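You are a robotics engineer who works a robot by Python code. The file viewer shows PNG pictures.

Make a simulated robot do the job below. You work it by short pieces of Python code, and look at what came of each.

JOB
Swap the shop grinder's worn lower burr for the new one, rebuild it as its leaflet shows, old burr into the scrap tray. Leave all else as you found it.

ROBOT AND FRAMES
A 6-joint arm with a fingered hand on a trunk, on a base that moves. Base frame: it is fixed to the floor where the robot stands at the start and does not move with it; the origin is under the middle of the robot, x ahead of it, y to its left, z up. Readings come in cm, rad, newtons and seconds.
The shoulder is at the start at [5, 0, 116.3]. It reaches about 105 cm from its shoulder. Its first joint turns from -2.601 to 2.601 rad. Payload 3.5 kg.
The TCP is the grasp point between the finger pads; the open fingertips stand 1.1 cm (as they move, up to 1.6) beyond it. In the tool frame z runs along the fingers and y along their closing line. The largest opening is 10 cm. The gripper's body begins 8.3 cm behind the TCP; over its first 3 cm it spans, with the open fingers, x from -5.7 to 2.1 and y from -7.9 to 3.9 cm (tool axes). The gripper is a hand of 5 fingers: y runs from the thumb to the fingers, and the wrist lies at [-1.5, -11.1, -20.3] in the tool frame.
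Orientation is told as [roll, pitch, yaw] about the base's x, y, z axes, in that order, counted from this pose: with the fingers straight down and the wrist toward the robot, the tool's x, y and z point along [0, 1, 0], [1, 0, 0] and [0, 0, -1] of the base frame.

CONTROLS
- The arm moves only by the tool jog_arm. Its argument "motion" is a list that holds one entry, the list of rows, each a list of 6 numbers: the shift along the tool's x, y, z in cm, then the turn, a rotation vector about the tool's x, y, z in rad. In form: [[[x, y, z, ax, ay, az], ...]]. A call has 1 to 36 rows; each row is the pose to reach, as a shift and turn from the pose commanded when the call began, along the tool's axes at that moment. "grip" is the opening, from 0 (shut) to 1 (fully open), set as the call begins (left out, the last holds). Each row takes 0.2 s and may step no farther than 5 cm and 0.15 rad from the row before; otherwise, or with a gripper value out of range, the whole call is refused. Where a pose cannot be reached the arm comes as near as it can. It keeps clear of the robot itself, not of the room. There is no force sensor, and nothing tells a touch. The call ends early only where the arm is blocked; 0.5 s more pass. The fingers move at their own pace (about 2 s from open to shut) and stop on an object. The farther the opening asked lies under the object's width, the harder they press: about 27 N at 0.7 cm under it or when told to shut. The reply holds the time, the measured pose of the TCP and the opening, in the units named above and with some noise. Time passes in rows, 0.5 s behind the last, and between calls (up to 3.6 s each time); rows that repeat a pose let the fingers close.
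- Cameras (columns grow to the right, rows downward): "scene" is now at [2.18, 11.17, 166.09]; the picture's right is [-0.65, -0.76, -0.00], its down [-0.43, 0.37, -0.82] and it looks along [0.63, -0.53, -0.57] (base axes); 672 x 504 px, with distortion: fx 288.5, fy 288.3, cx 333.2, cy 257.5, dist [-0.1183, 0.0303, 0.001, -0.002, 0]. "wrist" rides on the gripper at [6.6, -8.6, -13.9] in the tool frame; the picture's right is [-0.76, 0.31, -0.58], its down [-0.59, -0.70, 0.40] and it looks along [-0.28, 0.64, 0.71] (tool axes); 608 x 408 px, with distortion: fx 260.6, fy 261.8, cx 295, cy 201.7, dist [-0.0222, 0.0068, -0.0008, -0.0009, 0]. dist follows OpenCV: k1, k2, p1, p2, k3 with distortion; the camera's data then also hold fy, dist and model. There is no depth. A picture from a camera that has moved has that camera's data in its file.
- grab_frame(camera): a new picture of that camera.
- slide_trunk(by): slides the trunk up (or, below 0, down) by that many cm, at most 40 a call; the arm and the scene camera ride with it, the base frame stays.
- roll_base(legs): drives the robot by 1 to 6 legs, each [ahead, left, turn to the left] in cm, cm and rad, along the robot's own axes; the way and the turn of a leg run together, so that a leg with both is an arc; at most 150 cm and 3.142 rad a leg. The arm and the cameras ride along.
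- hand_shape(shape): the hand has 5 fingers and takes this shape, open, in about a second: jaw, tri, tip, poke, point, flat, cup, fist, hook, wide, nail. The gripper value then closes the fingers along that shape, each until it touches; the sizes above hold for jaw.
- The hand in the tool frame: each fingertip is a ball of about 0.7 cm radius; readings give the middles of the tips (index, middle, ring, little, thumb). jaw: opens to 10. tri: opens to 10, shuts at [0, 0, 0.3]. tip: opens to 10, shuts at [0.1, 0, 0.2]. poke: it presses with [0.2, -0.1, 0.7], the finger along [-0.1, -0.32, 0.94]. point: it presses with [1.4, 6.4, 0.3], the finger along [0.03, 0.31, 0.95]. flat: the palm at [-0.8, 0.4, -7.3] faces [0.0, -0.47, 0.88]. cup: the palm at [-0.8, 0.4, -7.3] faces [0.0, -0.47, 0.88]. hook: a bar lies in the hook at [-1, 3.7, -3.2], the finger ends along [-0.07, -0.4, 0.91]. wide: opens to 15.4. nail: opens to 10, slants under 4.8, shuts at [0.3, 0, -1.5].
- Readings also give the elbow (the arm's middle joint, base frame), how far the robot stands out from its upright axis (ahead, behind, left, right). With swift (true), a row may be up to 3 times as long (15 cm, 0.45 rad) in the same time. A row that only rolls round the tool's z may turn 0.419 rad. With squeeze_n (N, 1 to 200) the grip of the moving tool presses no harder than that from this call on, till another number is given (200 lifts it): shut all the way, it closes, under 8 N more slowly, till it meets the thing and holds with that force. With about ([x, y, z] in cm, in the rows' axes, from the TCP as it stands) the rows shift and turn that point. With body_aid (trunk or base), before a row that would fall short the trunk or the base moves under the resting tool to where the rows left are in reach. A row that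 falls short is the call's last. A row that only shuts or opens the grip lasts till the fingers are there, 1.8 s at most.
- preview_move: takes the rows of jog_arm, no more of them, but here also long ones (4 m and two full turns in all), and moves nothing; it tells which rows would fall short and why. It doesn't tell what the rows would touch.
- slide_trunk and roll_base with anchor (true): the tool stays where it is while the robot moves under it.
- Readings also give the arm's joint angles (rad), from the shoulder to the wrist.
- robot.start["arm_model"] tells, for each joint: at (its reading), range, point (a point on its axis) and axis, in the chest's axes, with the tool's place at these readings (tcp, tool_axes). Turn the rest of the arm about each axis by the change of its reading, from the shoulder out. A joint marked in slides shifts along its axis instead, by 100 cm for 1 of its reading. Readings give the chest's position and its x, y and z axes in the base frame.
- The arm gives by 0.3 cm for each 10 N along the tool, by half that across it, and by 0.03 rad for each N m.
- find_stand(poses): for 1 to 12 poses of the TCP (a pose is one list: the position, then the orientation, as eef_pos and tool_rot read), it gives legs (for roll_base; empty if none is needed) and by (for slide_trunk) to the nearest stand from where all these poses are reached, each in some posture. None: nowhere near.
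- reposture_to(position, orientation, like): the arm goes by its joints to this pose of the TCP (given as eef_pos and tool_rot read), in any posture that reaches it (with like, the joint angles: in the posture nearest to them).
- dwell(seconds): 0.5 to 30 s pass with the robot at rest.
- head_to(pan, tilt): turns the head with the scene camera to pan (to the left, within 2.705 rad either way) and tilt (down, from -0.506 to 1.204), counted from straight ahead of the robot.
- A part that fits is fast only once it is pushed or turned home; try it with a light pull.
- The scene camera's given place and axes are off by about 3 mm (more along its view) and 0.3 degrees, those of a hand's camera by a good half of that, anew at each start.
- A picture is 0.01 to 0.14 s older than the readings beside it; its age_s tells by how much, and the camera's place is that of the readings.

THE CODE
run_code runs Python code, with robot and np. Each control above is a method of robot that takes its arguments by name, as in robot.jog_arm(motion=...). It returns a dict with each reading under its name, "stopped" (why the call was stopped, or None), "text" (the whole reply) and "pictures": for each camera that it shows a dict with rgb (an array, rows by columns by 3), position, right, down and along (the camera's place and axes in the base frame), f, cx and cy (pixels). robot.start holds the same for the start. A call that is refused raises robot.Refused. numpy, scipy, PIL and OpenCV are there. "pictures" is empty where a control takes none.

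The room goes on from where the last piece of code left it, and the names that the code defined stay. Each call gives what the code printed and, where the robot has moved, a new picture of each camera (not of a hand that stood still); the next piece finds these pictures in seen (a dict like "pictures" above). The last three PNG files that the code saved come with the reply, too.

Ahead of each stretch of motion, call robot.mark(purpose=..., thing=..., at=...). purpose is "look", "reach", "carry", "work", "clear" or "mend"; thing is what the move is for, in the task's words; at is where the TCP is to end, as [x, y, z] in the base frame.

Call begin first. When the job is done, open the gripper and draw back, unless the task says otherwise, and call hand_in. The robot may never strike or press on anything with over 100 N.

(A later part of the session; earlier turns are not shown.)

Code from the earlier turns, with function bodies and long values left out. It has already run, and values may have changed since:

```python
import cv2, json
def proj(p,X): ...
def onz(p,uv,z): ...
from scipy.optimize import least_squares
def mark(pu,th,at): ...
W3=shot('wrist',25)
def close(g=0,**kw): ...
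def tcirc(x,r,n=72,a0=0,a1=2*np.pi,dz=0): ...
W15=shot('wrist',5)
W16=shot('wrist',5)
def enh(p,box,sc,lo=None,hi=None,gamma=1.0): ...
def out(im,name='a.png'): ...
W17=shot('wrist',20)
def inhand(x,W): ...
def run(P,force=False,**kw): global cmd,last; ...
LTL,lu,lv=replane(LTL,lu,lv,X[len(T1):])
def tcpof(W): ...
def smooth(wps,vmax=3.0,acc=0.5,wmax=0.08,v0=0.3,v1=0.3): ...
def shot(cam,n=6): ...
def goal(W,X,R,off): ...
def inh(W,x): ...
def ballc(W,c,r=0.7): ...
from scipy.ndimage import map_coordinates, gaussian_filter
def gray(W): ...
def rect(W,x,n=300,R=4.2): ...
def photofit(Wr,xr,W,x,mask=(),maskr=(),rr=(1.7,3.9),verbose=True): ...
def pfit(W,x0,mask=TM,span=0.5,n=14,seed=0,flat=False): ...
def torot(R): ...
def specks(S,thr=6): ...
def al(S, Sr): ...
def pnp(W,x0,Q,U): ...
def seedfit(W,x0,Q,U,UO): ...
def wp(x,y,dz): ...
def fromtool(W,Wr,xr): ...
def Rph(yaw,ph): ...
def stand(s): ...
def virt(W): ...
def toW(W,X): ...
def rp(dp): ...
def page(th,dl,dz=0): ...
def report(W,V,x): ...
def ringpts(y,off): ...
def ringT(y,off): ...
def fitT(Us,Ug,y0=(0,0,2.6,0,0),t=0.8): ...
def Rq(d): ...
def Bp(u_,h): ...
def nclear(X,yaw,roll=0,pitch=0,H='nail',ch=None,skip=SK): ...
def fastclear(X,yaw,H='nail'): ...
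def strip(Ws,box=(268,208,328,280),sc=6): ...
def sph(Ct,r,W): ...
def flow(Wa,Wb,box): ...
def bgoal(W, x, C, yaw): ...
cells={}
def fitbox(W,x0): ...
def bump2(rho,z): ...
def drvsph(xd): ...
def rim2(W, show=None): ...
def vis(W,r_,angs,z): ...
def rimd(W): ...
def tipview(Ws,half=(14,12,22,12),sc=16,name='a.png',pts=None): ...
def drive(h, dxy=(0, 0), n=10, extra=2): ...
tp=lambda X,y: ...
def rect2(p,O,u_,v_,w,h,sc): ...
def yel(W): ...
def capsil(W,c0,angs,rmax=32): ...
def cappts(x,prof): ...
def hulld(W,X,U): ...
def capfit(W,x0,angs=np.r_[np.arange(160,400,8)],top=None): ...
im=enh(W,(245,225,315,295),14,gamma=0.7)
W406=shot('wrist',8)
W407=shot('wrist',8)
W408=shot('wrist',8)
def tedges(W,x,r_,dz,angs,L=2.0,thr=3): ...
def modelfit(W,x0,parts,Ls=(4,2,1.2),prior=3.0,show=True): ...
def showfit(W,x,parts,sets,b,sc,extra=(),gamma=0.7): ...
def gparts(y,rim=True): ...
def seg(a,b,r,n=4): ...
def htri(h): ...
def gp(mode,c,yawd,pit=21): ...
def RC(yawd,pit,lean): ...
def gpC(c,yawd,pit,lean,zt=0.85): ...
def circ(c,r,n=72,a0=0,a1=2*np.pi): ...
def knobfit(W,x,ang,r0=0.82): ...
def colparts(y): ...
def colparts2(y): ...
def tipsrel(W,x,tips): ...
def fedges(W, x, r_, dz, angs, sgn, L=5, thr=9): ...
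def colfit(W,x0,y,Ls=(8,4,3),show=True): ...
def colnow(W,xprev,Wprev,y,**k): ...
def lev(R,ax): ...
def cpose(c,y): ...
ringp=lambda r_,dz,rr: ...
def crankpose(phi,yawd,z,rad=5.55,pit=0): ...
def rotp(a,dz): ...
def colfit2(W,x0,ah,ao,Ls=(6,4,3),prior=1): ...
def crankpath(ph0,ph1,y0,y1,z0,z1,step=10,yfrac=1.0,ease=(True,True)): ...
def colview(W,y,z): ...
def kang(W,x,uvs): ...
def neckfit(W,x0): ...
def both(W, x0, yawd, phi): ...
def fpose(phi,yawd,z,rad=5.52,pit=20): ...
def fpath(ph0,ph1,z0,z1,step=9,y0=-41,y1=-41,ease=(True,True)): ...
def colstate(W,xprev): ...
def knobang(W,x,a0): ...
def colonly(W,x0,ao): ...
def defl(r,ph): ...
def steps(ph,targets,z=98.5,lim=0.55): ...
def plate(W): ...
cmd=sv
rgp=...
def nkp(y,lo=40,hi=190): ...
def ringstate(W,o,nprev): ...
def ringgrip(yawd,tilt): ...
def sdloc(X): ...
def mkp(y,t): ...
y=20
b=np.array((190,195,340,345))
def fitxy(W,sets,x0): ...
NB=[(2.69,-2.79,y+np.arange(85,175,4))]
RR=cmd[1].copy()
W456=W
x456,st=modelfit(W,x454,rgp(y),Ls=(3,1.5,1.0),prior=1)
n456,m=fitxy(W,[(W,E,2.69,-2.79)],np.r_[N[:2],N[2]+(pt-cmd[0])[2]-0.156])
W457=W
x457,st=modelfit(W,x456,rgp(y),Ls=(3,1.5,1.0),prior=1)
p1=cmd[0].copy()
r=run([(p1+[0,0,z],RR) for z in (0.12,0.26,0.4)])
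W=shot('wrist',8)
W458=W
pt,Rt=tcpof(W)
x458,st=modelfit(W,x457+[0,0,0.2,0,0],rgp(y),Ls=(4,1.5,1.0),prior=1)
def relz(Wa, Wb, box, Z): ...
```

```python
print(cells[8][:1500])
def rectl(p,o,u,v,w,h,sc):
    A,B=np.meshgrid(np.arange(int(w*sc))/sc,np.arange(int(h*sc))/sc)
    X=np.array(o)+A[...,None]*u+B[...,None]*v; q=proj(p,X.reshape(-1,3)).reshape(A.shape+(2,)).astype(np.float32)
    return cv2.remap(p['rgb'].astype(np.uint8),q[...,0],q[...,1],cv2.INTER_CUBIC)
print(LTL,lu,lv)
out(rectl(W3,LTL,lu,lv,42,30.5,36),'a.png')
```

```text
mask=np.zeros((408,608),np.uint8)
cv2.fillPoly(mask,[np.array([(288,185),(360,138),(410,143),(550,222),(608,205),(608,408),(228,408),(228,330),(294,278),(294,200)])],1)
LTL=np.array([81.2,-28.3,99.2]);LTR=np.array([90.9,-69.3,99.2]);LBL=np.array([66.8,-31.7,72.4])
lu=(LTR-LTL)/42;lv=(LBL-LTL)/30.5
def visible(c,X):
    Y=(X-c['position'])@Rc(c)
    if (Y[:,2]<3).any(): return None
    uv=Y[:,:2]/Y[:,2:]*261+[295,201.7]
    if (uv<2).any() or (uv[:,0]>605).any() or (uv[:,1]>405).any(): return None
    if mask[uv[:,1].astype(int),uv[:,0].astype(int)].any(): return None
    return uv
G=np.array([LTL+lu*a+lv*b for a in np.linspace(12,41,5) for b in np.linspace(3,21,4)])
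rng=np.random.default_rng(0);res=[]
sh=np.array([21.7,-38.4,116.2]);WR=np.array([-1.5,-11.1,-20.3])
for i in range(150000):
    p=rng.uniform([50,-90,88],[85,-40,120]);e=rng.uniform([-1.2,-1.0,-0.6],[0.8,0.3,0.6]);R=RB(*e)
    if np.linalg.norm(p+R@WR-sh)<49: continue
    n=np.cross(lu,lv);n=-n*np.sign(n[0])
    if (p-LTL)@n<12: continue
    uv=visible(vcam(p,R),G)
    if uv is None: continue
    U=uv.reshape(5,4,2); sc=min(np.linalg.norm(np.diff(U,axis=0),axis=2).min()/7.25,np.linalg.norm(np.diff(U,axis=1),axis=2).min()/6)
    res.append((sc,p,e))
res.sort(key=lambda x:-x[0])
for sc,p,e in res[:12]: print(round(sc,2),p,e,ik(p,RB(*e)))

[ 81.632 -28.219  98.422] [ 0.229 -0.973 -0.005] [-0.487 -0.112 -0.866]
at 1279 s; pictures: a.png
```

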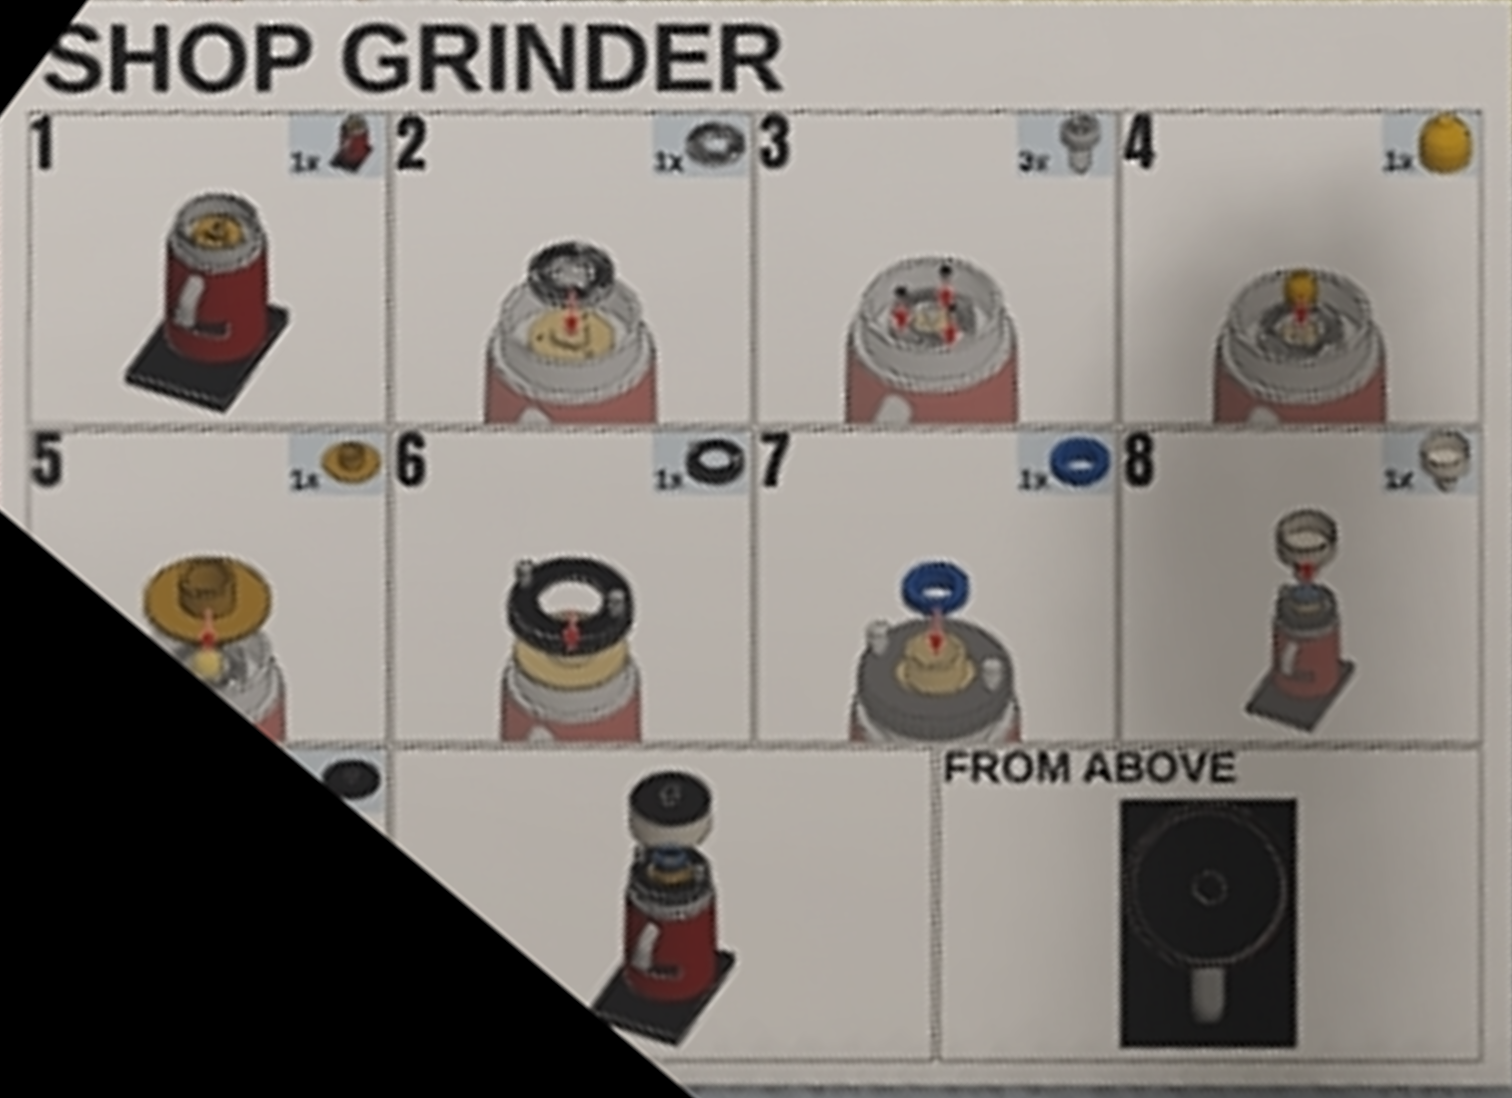

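```python
r=run([(p1+[0,0,z],RR) for z in (0.52,0.66,0.8)]); print(r['fingertips'])
W=shot('wrist',8); W459=W; pt,Rt=tcpof(W); print(pt-cmd[0])
x459,st=modelfit(W,x458+[0,0,0.2,0,0],rgp(y),Ls=(4,1.5,1.0),prior=1)
for bx,Z in (((232,188,262,204),97.3),((70,180,120,220),72.6),((240,215,280,250),99.95),((238,250,275,285),99.95)):
    print(bx,relz(W457,W459,bx,Z))
out(np.hstack([enh(W457,b,4.5,gamma=0.7),showfit(W,x459,rgp(y),st,b,4.5)]),'a.png')
```

```text
t 1280.3 pos [ 78.543 -10.837 100.68 ] err [ 0.02  -0.047 -0.038] rerr [-4. -3.  1.] gap 5.2 q [-0.394, 1.583, 0.0, 0.065, -0.047, -0.934, 0.08]
[[0.84, 3.28, 0.44], [-0.89, 3.19, 0.36], [-2.3, -1.83, -4.62], [-3.2, -1.62, -5.42], [0.02, -3.52, 0.34]]
[ 0.089 -0.031  0.065]
fit [ 78.488 -10.761 100.601] [-2.5 -1.2] rms 0.2 [25, 26] in hand [ 0.1  -0.1   0.18] [ 0.05  -0.004 -0.999]
(232, 188, 262, 204) [0.75  1.013]
(70, 180, 120, 220) [0.798 1.067]
(240, 215, 280, 250) [0.127 1.051]
(238, 250, 275, 285) [0.102 1.06 ]
at 1280 s; pictures: scene, wrist, a.png
```

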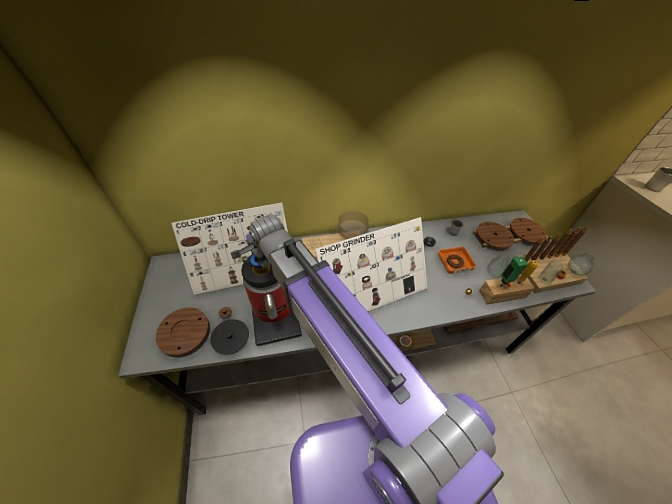

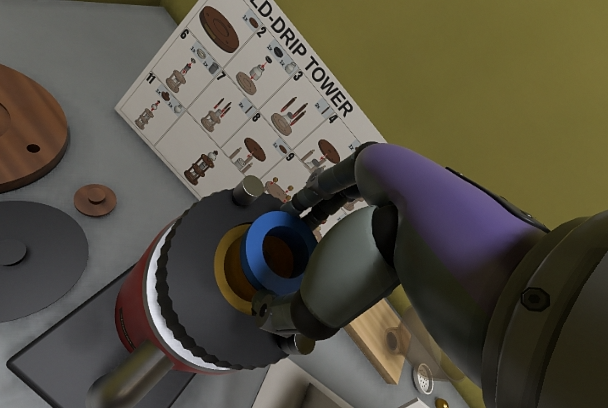

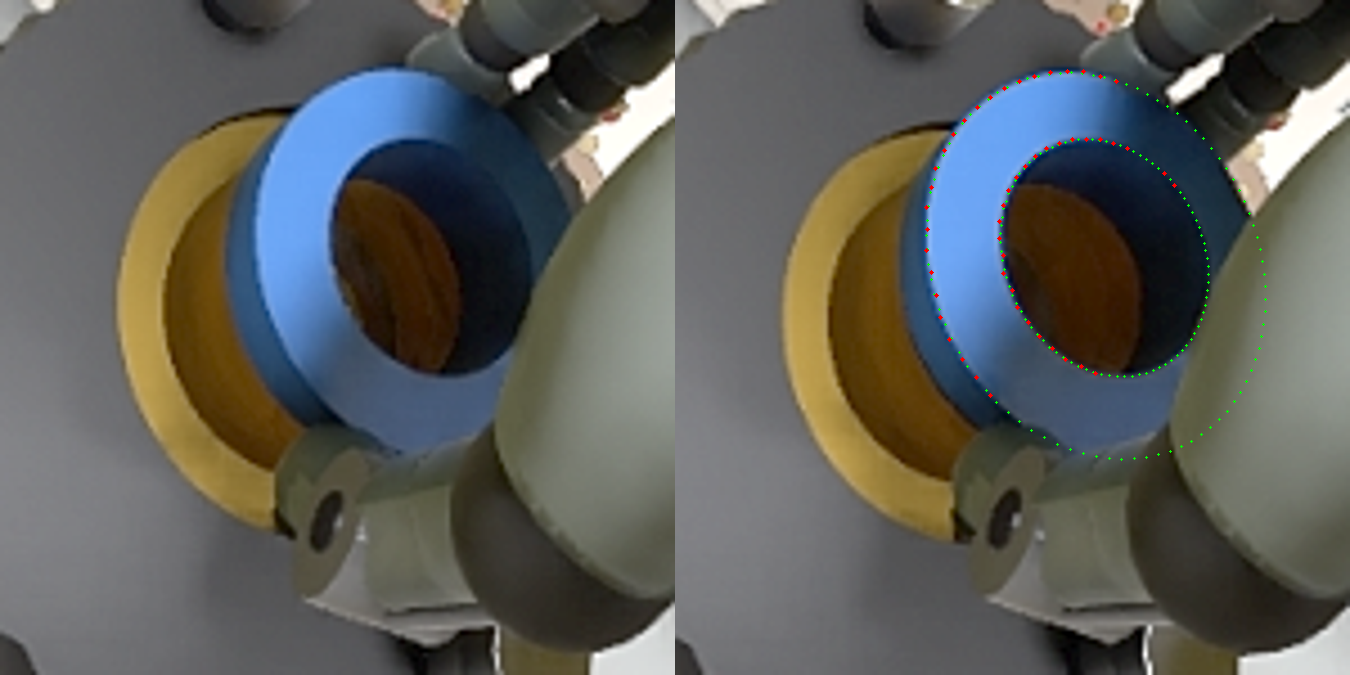

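```python
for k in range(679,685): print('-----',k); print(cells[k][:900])
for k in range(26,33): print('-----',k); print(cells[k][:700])
out(np.hstack([enh(W_,(225,205,325,315),5,gamma=0.7) for W_ in (W406,W407,W408)]),'a.png')
out(np.hstack([enh(W_,(130,120,380,400),2,gamma=0.7) for W_ in (W15,W16,W17)]),'b.png')
```

```text
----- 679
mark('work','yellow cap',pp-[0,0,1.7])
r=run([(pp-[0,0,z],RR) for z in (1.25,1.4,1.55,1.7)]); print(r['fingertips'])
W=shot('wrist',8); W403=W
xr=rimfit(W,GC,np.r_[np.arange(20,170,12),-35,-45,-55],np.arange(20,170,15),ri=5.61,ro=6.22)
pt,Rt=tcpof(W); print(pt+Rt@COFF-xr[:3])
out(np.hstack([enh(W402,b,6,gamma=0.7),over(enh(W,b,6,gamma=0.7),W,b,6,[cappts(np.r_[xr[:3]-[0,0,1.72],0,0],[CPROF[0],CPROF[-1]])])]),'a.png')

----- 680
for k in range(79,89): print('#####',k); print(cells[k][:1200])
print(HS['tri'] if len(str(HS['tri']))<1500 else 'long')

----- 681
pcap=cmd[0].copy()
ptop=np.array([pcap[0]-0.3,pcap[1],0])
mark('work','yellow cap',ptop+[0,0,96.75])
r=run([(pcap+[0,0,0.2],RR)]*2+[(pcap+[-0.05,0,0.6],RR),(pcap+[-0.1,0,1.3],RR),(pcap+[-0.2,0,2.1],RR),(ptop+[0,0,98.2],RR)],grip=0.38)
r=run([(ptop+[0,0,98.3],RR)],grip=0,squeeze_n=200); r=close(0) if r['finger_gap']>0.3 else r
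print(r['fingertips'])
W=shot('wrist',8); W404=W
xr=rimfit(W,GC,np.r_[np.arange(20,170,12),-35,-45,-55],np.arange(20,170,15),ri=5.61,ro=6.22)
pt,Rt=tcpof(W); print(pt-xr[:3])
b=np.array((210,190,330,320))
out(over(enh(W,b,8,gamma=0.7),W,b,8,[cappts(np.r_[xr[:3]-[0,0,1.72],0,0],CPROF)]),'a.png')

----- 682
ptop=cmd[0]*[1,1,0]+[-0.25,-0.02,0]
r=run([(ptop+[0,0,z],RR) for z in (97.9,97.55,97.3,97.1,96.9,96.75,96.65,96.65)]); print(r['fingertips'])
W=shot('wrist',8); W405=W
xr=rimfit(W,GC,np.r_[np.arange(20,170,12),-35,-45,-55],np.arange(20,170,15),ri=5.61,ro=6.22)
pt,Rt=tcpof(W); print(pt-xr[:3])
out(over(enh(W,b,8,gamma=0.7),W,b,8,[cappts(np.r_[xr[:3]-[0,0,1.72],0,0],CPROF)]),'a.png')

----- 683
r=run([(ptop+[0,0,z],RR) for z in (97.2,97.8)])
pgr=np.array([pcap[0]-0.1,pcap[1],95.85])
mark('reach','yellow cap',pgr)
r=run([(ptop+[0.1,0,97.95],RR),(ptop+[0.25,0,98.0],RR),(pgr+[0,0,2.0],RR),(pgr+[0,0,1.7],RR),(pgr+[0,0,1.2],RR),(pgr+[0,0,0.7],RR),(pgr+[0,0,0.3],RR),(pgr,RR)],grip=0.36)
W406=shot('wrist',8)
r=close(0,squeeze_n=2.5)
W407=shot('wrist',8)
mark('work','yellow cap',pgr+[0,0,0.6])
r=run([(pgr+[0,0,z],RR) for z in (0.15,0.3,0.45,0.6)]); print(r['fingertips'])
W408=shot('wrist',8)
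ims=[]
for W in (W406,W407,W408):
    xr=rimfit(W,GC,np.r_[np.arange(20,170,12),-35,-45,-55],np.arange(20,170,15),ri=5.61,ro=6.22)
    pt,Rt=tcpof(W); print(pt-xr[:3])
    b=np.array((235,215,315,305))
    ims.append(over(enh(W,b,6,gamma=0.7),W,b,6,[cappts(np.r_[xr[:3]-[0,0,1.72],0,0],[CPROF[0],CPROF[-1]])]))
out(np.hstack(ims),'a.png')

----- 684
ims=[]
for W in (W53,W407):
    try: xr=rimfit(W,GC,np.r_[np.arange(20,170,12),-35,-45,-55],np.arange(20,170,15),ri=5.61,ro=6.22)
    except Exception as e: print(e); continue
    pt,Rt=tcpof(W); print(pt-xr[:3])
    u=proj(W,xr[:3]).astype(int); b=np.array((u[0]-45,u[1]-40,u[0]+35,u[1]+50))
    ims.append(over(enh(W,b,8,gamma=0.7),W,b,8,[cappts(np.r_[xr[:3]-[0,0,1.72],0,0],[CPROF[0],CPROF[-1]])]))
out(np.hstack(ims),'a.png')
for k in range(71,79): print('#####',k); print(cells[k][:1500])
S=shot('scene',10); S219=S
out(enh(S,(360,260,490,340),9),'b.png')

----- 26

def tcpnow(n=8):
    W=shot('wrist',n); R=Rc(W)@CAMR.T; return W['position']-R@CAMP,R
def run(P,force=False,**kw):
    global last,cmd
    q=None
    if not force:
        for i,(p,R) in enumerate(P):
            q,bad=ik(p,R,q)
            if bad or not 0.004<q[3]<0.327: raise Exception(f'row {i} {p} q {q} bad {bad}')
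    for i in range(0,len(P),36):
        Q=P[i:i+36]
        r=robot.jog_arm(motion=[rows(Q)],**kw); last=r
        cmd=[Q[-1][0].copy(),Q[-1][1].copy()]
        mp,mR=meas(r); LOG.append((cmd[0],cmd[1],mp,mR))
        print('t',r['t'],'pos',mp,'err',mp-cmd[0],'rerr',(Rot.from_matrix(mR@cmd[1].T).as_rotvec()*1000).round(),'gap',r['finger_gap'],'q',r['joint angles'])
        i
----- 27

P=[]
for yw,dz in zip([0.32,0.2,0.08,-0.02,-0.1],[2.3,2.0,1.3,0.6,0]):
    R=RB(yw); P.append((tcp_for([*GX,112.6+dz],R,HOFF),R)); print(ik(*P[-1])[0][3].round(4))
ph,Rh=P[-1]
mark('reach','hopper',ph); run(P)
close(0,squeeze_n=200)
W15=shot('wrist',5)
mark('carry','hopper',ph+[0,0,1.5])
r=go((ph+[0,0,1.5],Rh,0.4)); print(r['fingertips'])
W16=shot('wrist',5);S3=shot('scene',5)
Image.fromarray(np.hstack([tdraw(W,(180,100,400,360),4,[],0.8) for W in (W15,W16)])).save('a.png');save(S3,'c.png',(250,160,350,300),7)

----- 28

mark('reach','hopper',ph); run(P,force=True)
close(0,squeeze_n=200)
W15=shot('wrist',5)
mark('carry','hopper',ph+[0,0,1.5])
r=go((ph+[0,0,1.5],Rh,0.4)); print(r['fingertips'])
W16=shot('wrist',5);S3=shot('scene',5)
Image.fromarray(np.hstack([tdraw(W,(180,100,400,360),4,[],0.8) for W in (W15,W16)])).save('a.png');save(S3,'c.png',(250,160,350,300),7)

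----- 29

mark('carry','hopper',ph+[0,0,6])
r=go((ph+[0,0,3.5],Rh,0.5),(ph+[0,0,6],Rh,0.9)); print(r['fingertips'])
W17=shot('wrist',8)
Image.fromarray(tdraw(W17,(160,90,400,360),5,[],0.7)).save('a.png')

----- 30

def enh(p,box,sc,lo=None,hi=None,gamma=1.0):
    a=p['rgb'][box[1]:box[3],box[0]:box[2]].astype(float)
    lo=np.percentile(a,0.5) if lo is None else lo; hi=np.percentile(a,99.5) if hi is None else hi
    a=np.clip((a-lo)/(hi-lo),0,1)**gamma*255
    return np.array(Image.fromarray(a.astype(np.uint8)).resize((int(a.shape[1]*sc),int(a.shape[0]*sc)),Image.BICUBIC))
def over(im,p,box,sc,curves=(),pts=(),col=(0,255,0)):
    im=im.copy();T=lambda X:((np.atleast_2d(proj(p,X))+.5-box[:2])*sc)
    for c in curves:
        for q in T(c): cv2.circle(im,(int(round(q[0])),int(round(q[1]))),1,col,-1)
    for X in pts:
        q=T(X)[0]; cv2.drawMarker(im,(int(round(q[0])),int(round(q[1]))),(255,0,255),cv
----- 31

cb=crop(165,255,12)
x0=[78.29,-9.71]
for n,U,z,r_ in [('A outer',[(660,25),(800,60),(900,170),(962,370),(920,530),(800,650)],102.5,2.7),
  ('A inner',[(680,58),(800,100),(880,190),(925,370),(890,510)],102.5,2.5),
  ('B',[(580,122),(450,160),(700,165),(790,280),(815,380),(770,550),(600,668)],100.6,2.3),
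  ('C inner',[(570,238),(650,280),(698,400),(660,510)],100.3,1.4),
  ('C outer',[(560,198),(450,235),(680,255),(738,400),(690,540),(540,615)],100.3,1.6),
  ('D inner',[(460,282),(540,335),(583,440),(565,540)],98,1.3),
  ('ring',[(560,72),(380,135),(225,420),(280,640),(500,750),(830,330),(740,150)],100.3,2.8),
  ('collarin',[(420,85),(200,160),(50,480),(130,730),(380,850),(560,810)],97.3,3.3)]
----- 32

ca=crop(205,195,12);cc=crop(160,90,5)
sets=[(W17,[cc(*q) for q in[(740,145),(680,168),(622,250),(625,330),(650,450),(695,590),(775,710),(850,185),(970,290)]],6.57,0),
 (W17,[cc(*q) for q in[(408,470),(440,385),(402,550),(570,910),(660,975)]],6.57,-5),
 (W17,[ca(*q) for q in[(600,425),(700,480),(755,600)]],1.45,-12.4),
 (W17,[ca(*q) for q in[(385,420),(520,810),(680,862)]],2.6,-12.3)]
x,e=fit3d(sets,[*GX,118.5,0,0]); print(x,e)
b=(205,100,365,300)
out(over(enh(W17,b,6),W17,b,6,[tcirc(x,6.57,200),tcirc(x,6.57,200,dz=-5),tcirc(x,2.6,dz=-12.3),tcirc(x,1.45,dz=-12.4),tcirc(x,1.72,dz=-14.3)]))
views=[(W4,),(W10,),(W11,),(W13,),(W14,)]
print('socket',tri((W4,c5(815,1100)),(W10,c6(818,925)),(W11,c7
at 1280 s; pictures: a.png, b.png
```

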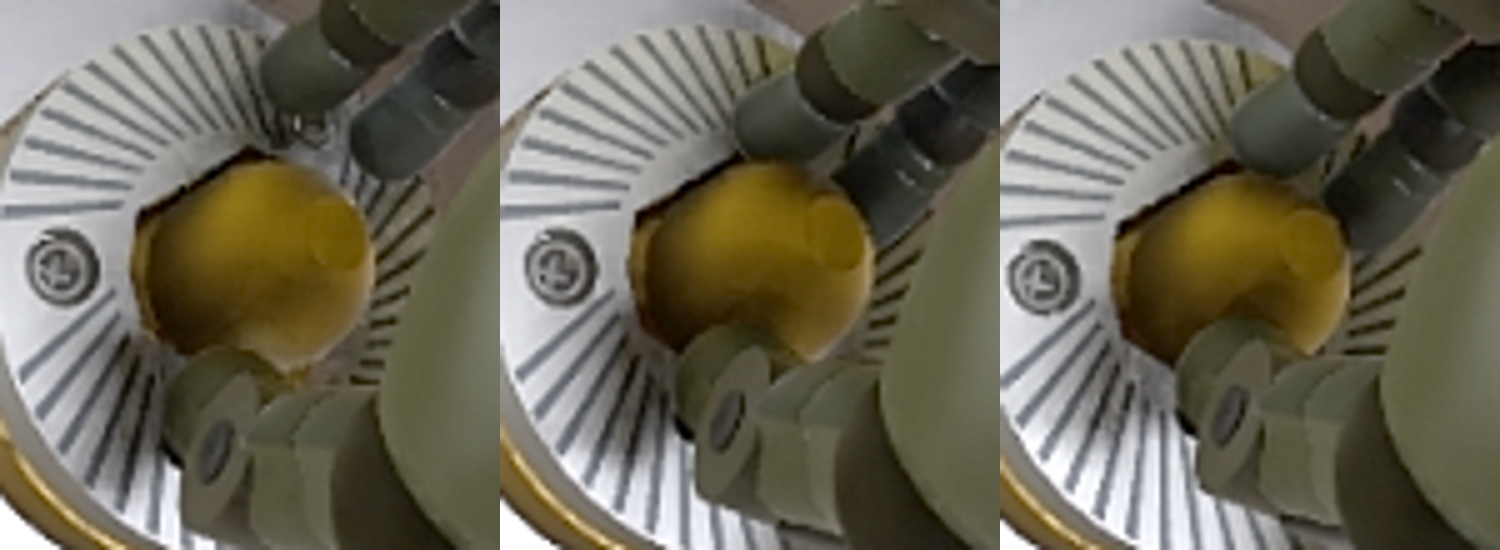

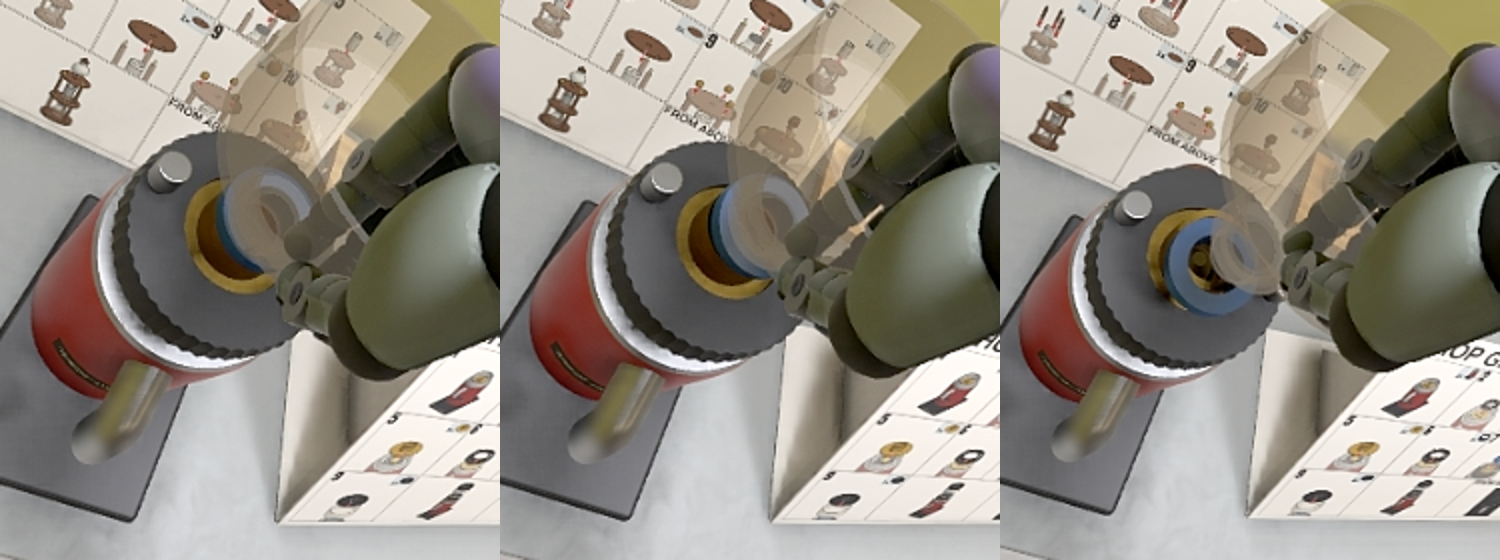

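```python
mark('work','blue ring',p1+[0,0,1.75])
r=run([(p1+[0,0,z],RR) for z in (1.05,1.4,1.75)],squeeze_n=3.5); print(r['fingertips'])
W=shot('wrist',8); W460=W; pt,Rt=tcpof(W); print(pt-cmd[0])
o459,_=inhand(x459,W459)
x460,st=modelfit(W,np.r_[pt+Rt@o459,x459[3:]],rgp(y),Ls=(3,1.5,1.0),prior=1)
def neckof(W,n0,W0,yy):
    pt=tcpof(W)[0]; d=(pt-W['cmd'][0])-(tcpof(W0)[0]-W0['cmd'][0]); g=np.r_[n0[:3]+d,0,0]
    E=tedges(W,g,2.69,-2.79,yy+np.arange(85,175,4),3); n,m=fitxy(W,[(W,E,2.69,-2.79)],g); return n,m,E
n460,m,E=neckof(W,n456,W456,y); print(n460,m,x460[:3]-n460[:3])
out(showfit(W,n460,NB,[(W,E)]+st,b,7,[tcirc(x460,2.9),tcirc(x460,1.79)]),'a.png')
```

```text
t 1281.3 pos [ 78.557 -10.812 101.74 ] err [ 0.033 -0.022  0.072] rerr [-4. -3.  1.] gap 5.12 q [-0.393, 1.604, 0.0, 0.065, -0.044, -0.953, 0.079]
[[0.93, 3.15, 0.45], [-0.92, 3.06, 0.38], [-2.31, -1.83, -4.95], [-3.23, -1.79, -5.65], [0.06, -3.6, 0.3]]
[0.068 0.019 0.272]
fit [ 78.334 -10.693 101.846] [-0.6 -0.6] rms 0.2 [25, 28] in hand [ 0.16 -0.22  0.09] [ 0.015 -0.005 -1.   ]
[ 78.5   -10.706  99.166   0.      0.   ] 0.01730667463037542 [-0.167  0.014  2.679]
at 1281 s; pictures: scene, wrist, a.png
```

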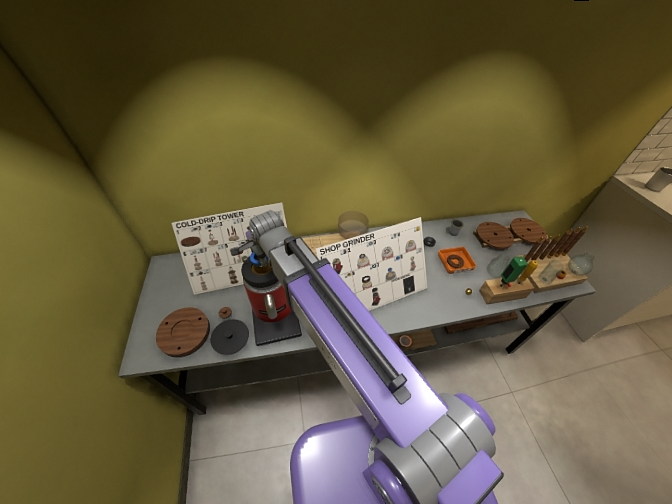

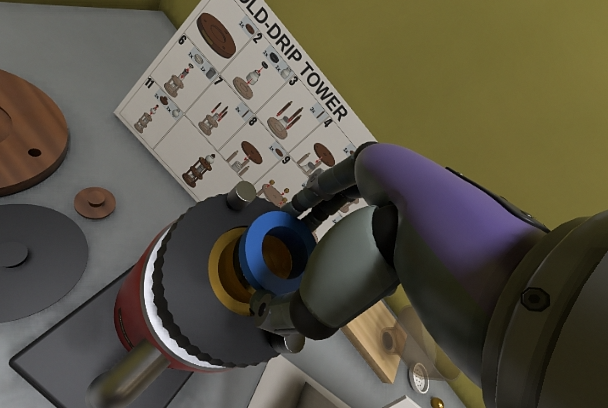

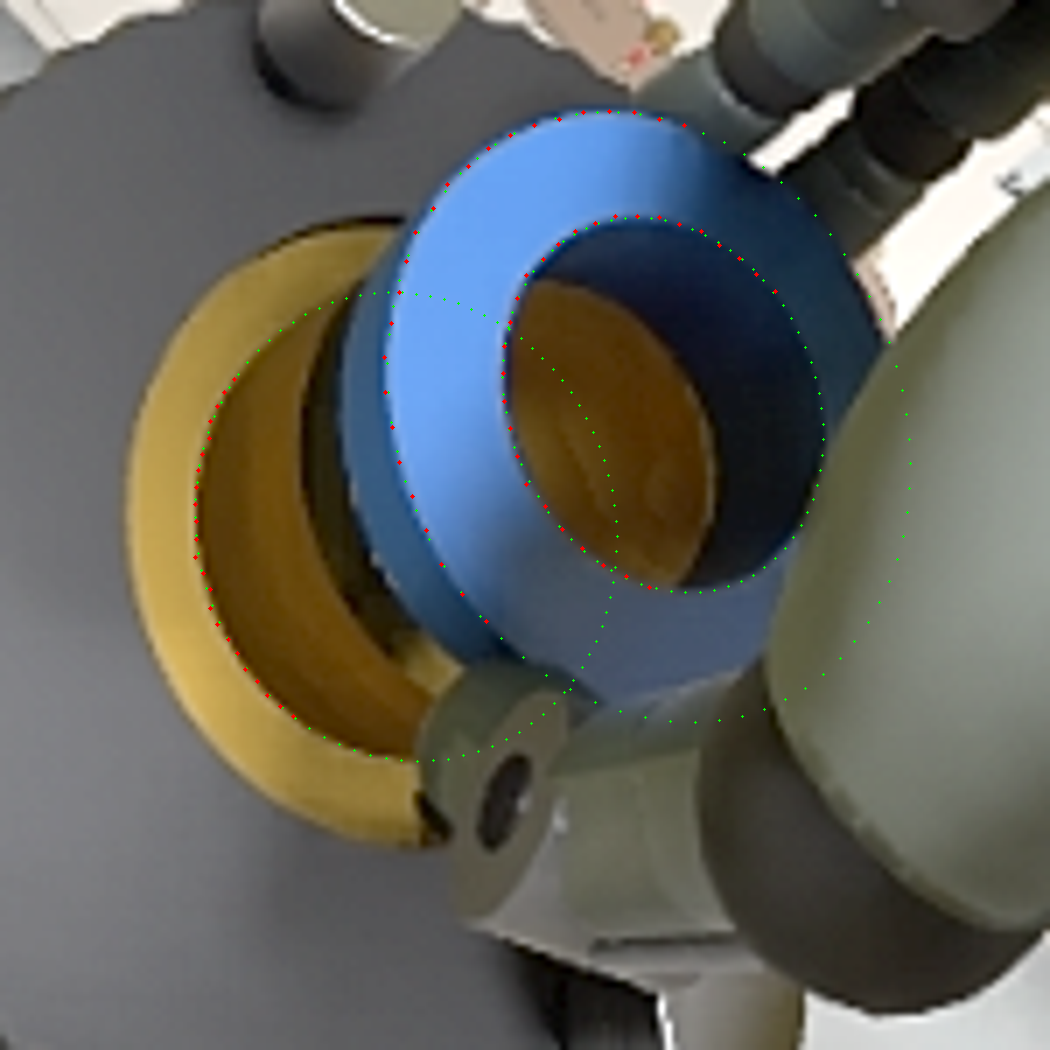

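```python
p2=p1+[0.12,-0.03,0]
r=run([(p2+[0,0,z],RR) for z in (1.6,1.3,1.0,0.7,0.4,0.15,-0.05)]); print(r['fingertips'])
W=shot('wrist',8); W461=W; pt,Rt=tcpof(W); print(pt-cmd[0])
x461,st=modelfit(W,np.r_[pt+Rt@inhand(x460,W460)[0],0,0],rgp(y),Ls=(3,1.5,1.0),prior=1)
n461,m,E=neckof(W,n456,W456,y); print(n461,m,x461[:3]-n461[:3])
if (x461[2]-n461[2])<1.15:
    r=close(0.68,squeeze_n=200)
    W=shot('wrist',8); W462=W
    x462,st=modelfit(W,x461,rgp(y),Ls=(3,1.5,1.0),prior=1)
    n462,m,E=neckof(W,n456,W456,y); print(n462,m,x462[:3]-n462[:3])
out(np.hstack([enh(W456,b,4.5,gamma=0.7),enh(W,b,4.5,gamma=0.7)]),'a.png')
```

```text
t 1282.8 pos [ 78.587 -10.845  99.93 ] err [-0.056 -0.025  0.062] rerr [-4. -3.  1.] gap 5.17 q [-0.393, 1.569, 0.0, 0.065, -0.045, -0.922, 0.08]
[[0.93, 3.15, 0.45], [-0.91, 3.24, 0.44], [-2.31, -1.83, -4.95], [-3.23, -1.79, -5.65], [0.02, -3.51, 0.3]]
[-0.032  0.12   0.23 ]
fit [ 78.51  -10.668  99.874] [-0.1 -0.4] rms 0.17 [25, 28] in hand [ 0.06 -0.08  0.23] [ 0.006 -0.007 -1.   ]
[ 78.422 -10.671  99.124   0.      0.   ] 0.01776622926121072 [0.088 0.003 0.749]
t 1284.4 pos [ 78.546 -10.847  99.93 ] err [-0.098 -0.027  0.062] rerr [-4. -3.  1.] gap 6.85 q [-0.393, 1.569, 0.0, 0.065, -0.045, -0.922, 0.08]
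tips [[0.96, 4.11, 0.44], [-0.85, 4.04, 0.42], [-2.43, -1.68, -4.11], [-3.24, -1.48, -5.06], [-0.05, -4.17, 0.25]]
fit [ 78.457 -10.676  99.947] [-0.1  0.1] rms 0.19 [25, 28] in hand [ 0.05 -0.1   0.15] [ 0.005  0.001 -1.   ]
[ 78.426 -10.652  99.124   0.      0.   ] 0.013846547893654292 [ 0.031 -0.024  0.824]
at 1284 s; pictures: scene, wrist, a.png
```

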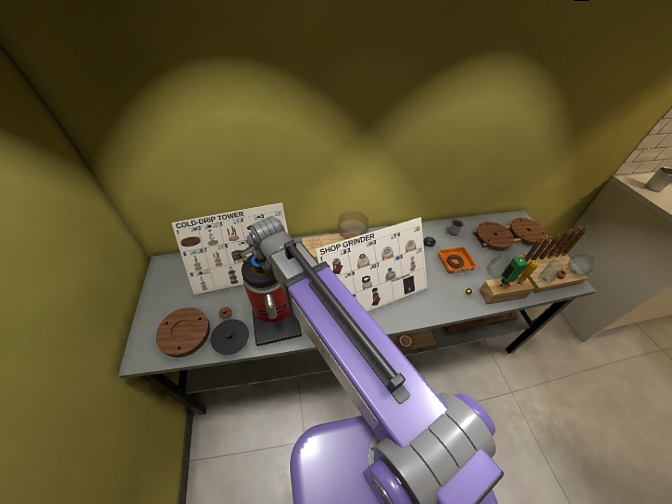

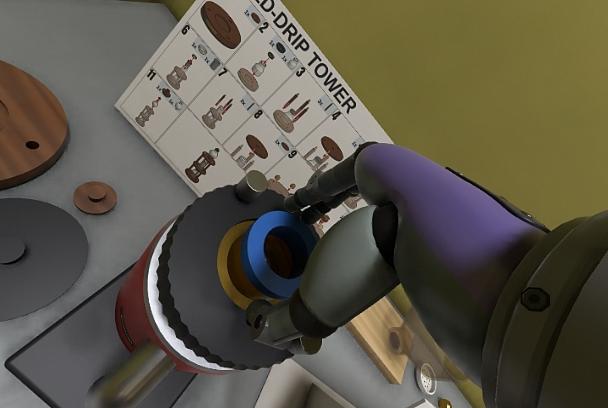

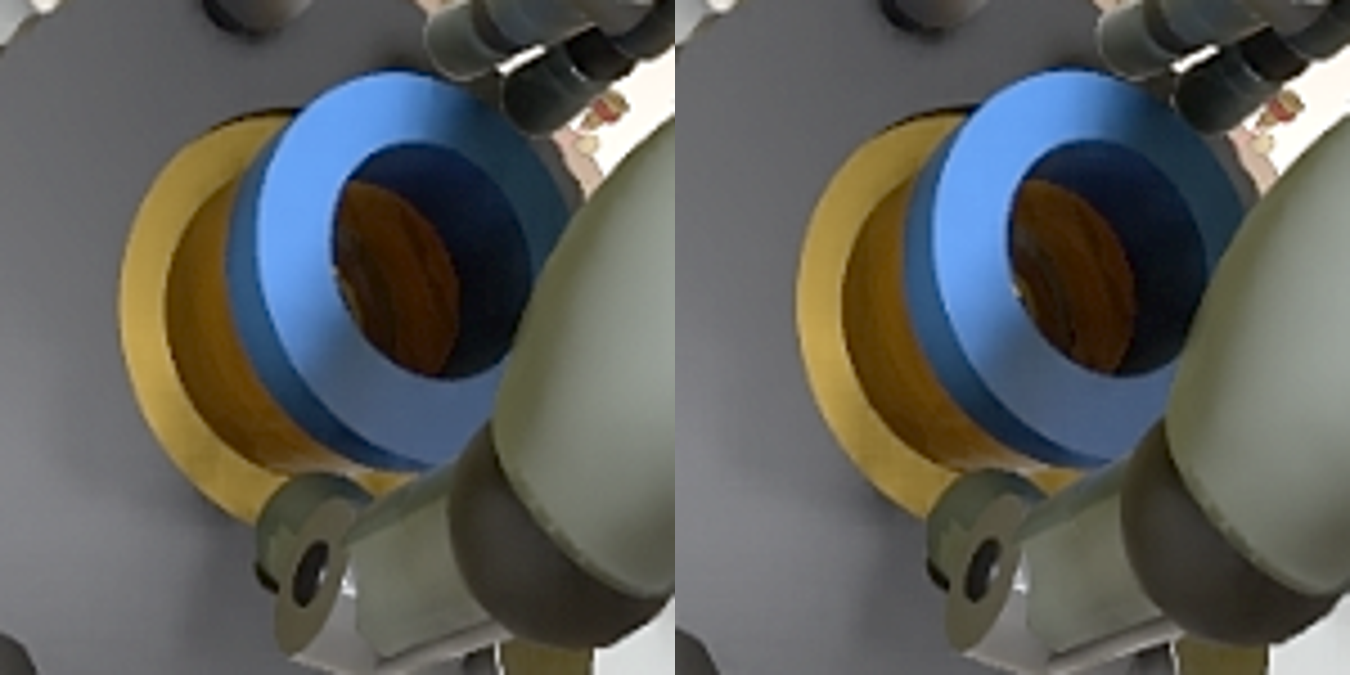

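```python
Rp=Rph(20,3.5)
pc,Rc_=goal(W462,x462[:3],Rp,(0.0,-0.03,1.33)); print(pc,cmd[0])
mark('work','blue ring',pc)
r=run(smooth([(cmd[0]+[0,0,0.8],cmd[1]),(pc+[0,0,0.6],Rc_)],vmax=1.0,acc=0.35,v0=0.35,v1=0.35))
r=run([(pc+[0,0,z],Rc_) for z in (0.65,0.65,0.6,0.55,0.4,0.15,-0.1,-0.35,-0.6,-0.85,-1.05,-1.2,-1.3)],grip=0.35); print(r['fingertips'])
W=shot('wrist',8); W463=W; pt,Rt=tcpof(W); print(pt-cmd[0])
x463,st=modelfit(W,x462,rgp(y),Ls=(3,1.5,1.0),prior=1)
out(showfit(W,x463,rgp(y),st,b,7),'a.png')
```

```text
[ 78.637 -10.767 101.043] [ 78.644 -10.82   99.868]
t 1285.4 pos [ 78.652 -10.784 101.71 ] err [ 0.015 -0.017  0.067] rerr [ 1. -4.  2.] gap 6.85 q [-0.391, 1.613, 0.0, 0.077, -0.04, -1.019, 0.073]
t 1289.3 pos [ 78.79  -10.754 101.24 ] err [0.152 0.013 1.497] rerr [  4. -29.   3.] gap 3.62 q [-0.393, 1.597, 0.0, 0.077, -0.049, -0.981, 0.077]
[[0.85, 2.51, 0.34], [-0.88, 2.26, 0.23], [-2.37, -1.67, -4.02], [-3.25, -1.62, -4.84], [-0.02, -2.66, 0.23]]
[0.354 0.09  1.621]
fit [ 78.561 -10.683  99.936] [0.2 0.2] rms 0.19 [24, 23] in hand [ 0.15 -0.36  1.44] [-0.009 -0.029 -1.   ]
at 1289 s; pictures: scene, wrist, a.png
```

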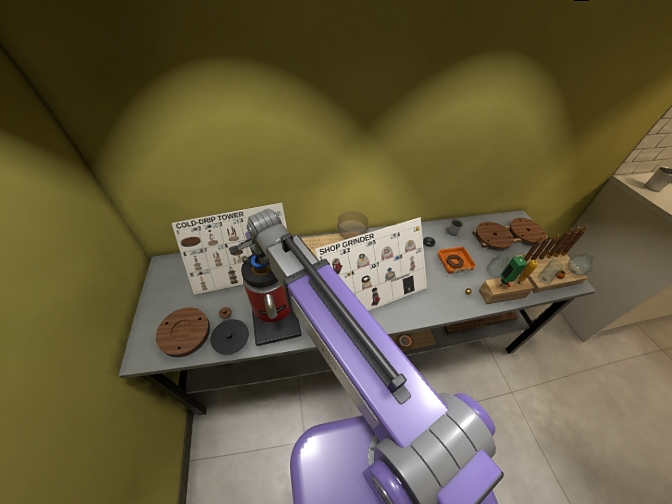

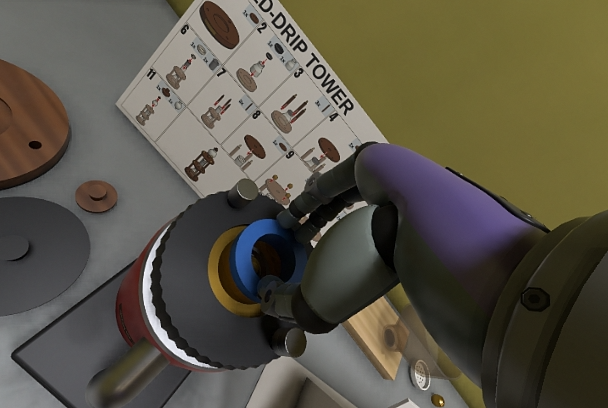

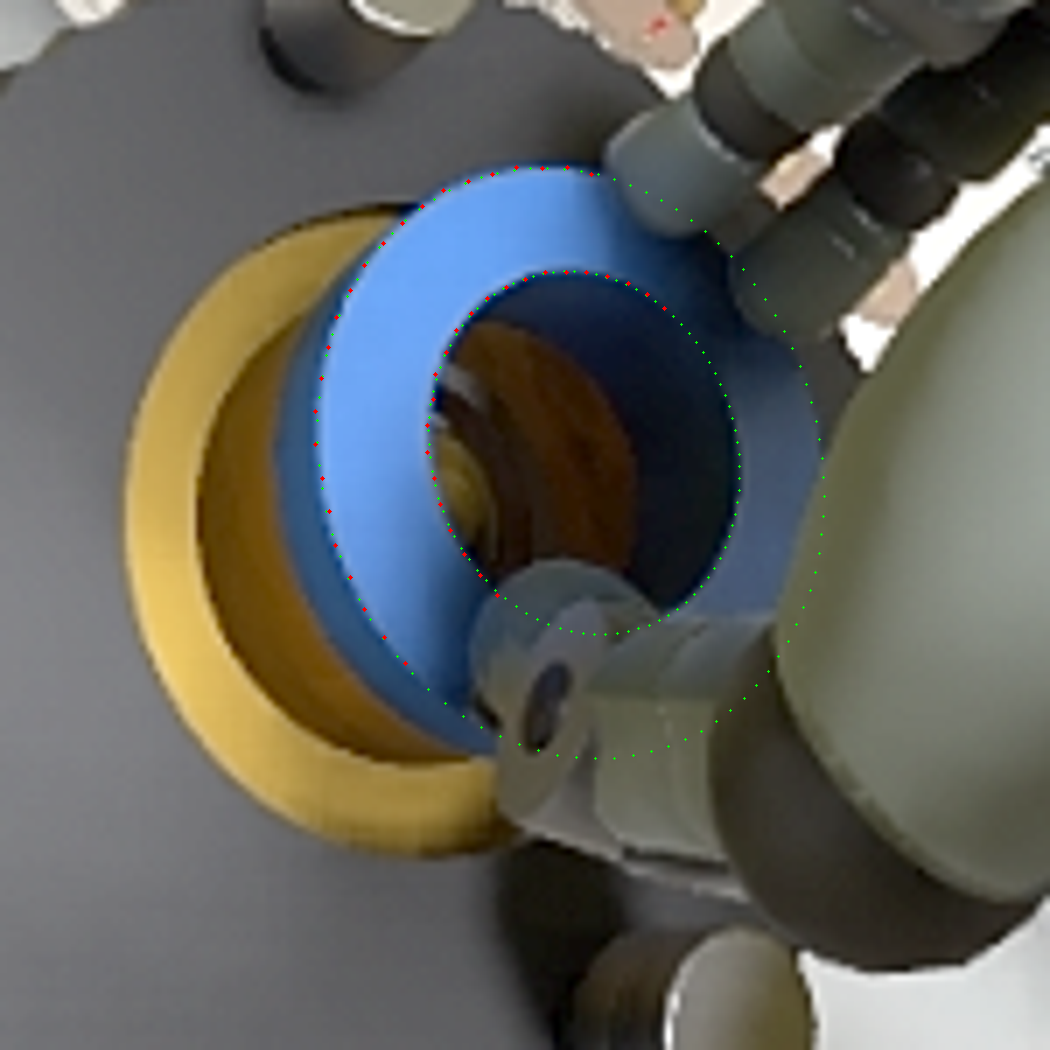

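```python
r=run([(pc+[0,0,z],Rc_) for z in (-0.8,-0.2,0.3,0.65)])
pq=p2+[-0.03,0,0.03]
r=run([(pc+[0,0,0.7],Rc_)]*2+smooth([(pq+[0,0,1.2],RR),(pq,RR)],vmax=0.5,acc=0.1,v0=0.12,v1=0.2),grip=0.66)
r=close(0,squeeze_n=1.2)
W=shot('wrist',8); W464=W
x464,st=modelfit(W,x462,rgp(y),Ls=(3,1.5,1.0),prior=1)
out(showfit(W,x464,rgp(y),st,b,7),'a.png')
```

```text
t 1290.8 pos [ 78.648 -10.733 101.68 ] err [ 0.011  0.034 -0.013] rerr [-2.  1.  2.] gap 3.67 q [-0.393, 1.613, 0.0, 0.079, -0.04, -1.025, 0.073]
t 1293.4 pos [ 78.778 -10.82  100.06 ] err [0.164 0.    0.112] rerr [0. 1. 1.] gap 6.49 q [-0.389, 1.573, 0.0, 0.065, -0.038, -0.925, 0.073]
t 1294.8 pos [ 78.781 -10.83  100.05 ] err [ 0.167 -0.01   0.102] rerr [0. 1. 1.] gap 5.26 q [-0.389, 1.573, 0.0, 0.065, -0.038, -0.925, 0.073]
tips [[0.86, 3.27, 0.47], [-0.86, 3.18, 0.46], [-2.39, -1.67, -4.32], [-3.3, -1.55, -5.15], [0.02, -3.7, 0.32]]
fit [ 78.638 -10.82   99.851] [ 0.1 -0.1] rms 0.23 [25, 28] in hand [ 0.19 -0.13  0.31] [ 0.005 -0.004 -1.   ]
at 1295 s; pictures: scene, wrist, a.png
```

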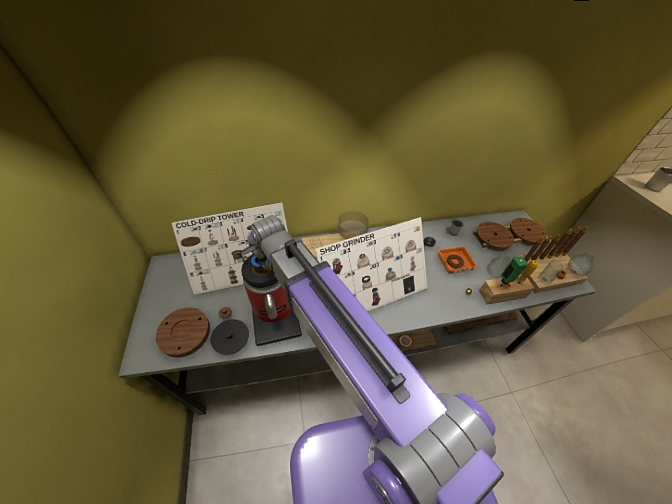

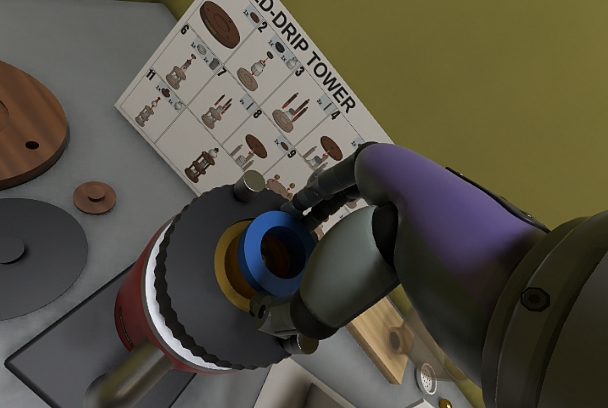

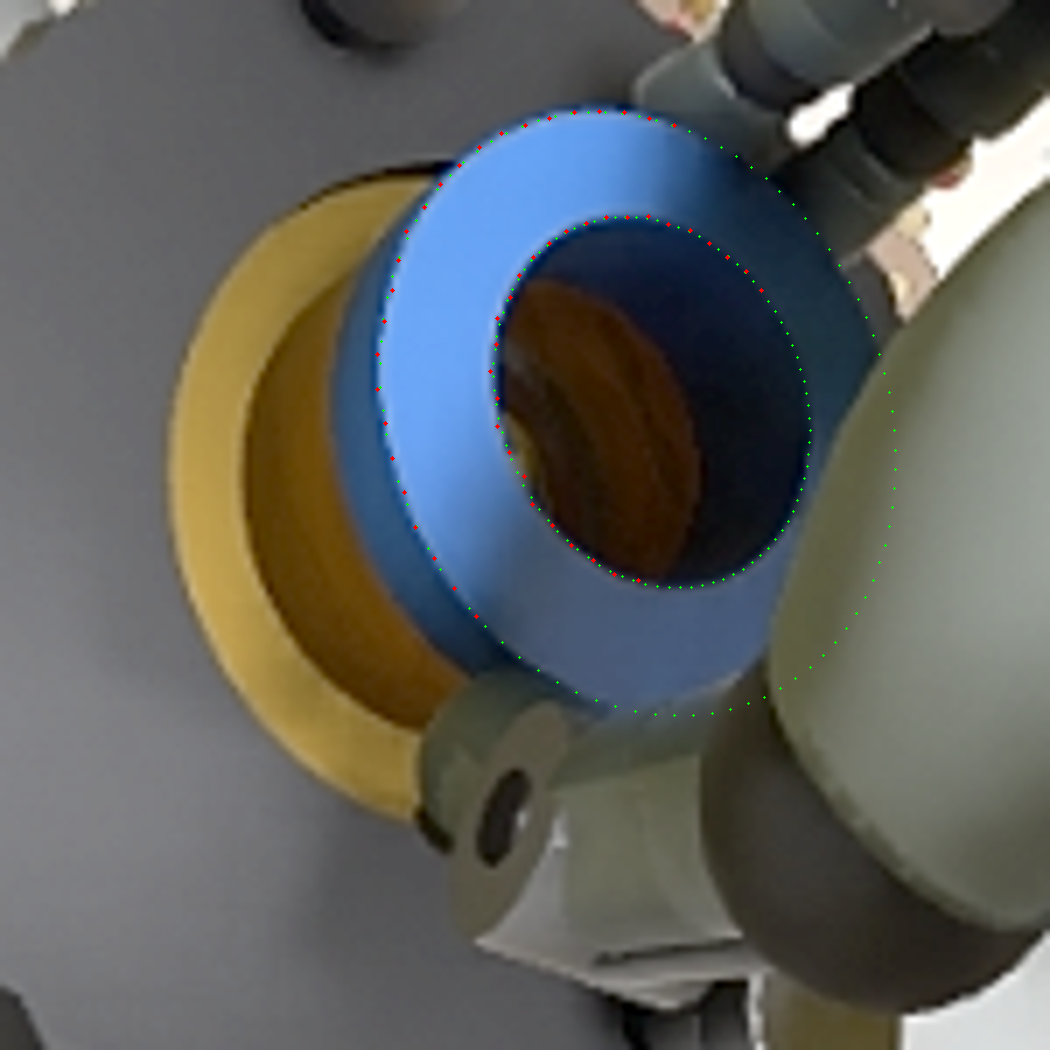

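```python
r=run([(pq+[0,0,z],RR) for z in (0.12,0.24,0.36)]); print(r['fingertips'])
W=shot('wrist',8); W465=W
x465,st=modelfit(W,x464,rgp(y),Ls=(3,1.5,1.0),prior=1)
for bx,Z in (((232,188,262,204),97.3),((70,180,120,220),72.6),((240,215,280,250),99.95),((238,250,275,285),99.95)):
    print(bx,relz(W464,W465,bx,Z))
out(np.hstack([enh(W464,b,4.5,gamma=0.7),enh(W,b,4.5,gamma=0.7)]),'a.png')
```

```text
t 1295.7 pos [ 78.586 -10.877 100.26 ] err [-0.027 -0.057 -0.048] rerr [0. 1. 1.] gap 5.25 q [-0.389, 1.576, 0.0, 0.065, -0.038, -0.93, 0.075]
[[0.86, 3.27, 0.47], [-0.86, 3.18, 0.46], [-2.36, -1.67, -4.33], [-3.3, -1.55, -5.15], [-0.03, -3.62, 0.28]]
fit [ 78.449 -10.707 100.348] [-2.   1.2] rms 0.2 [25, 28] in hand [ 0.25 -0.23  0.09] [ 0.03   0.029 -0.999]
(232, 188, 262, 204) [0.257 0.99 ]
(70, 180, 120, 220) [0.297 1.004]
(240, 215, 280, 250) [0.034 1.006]
(238, 250, 275, 285) [-0.026  1.012]
at 1296 s; pictures: scene, wrist, a.png
```

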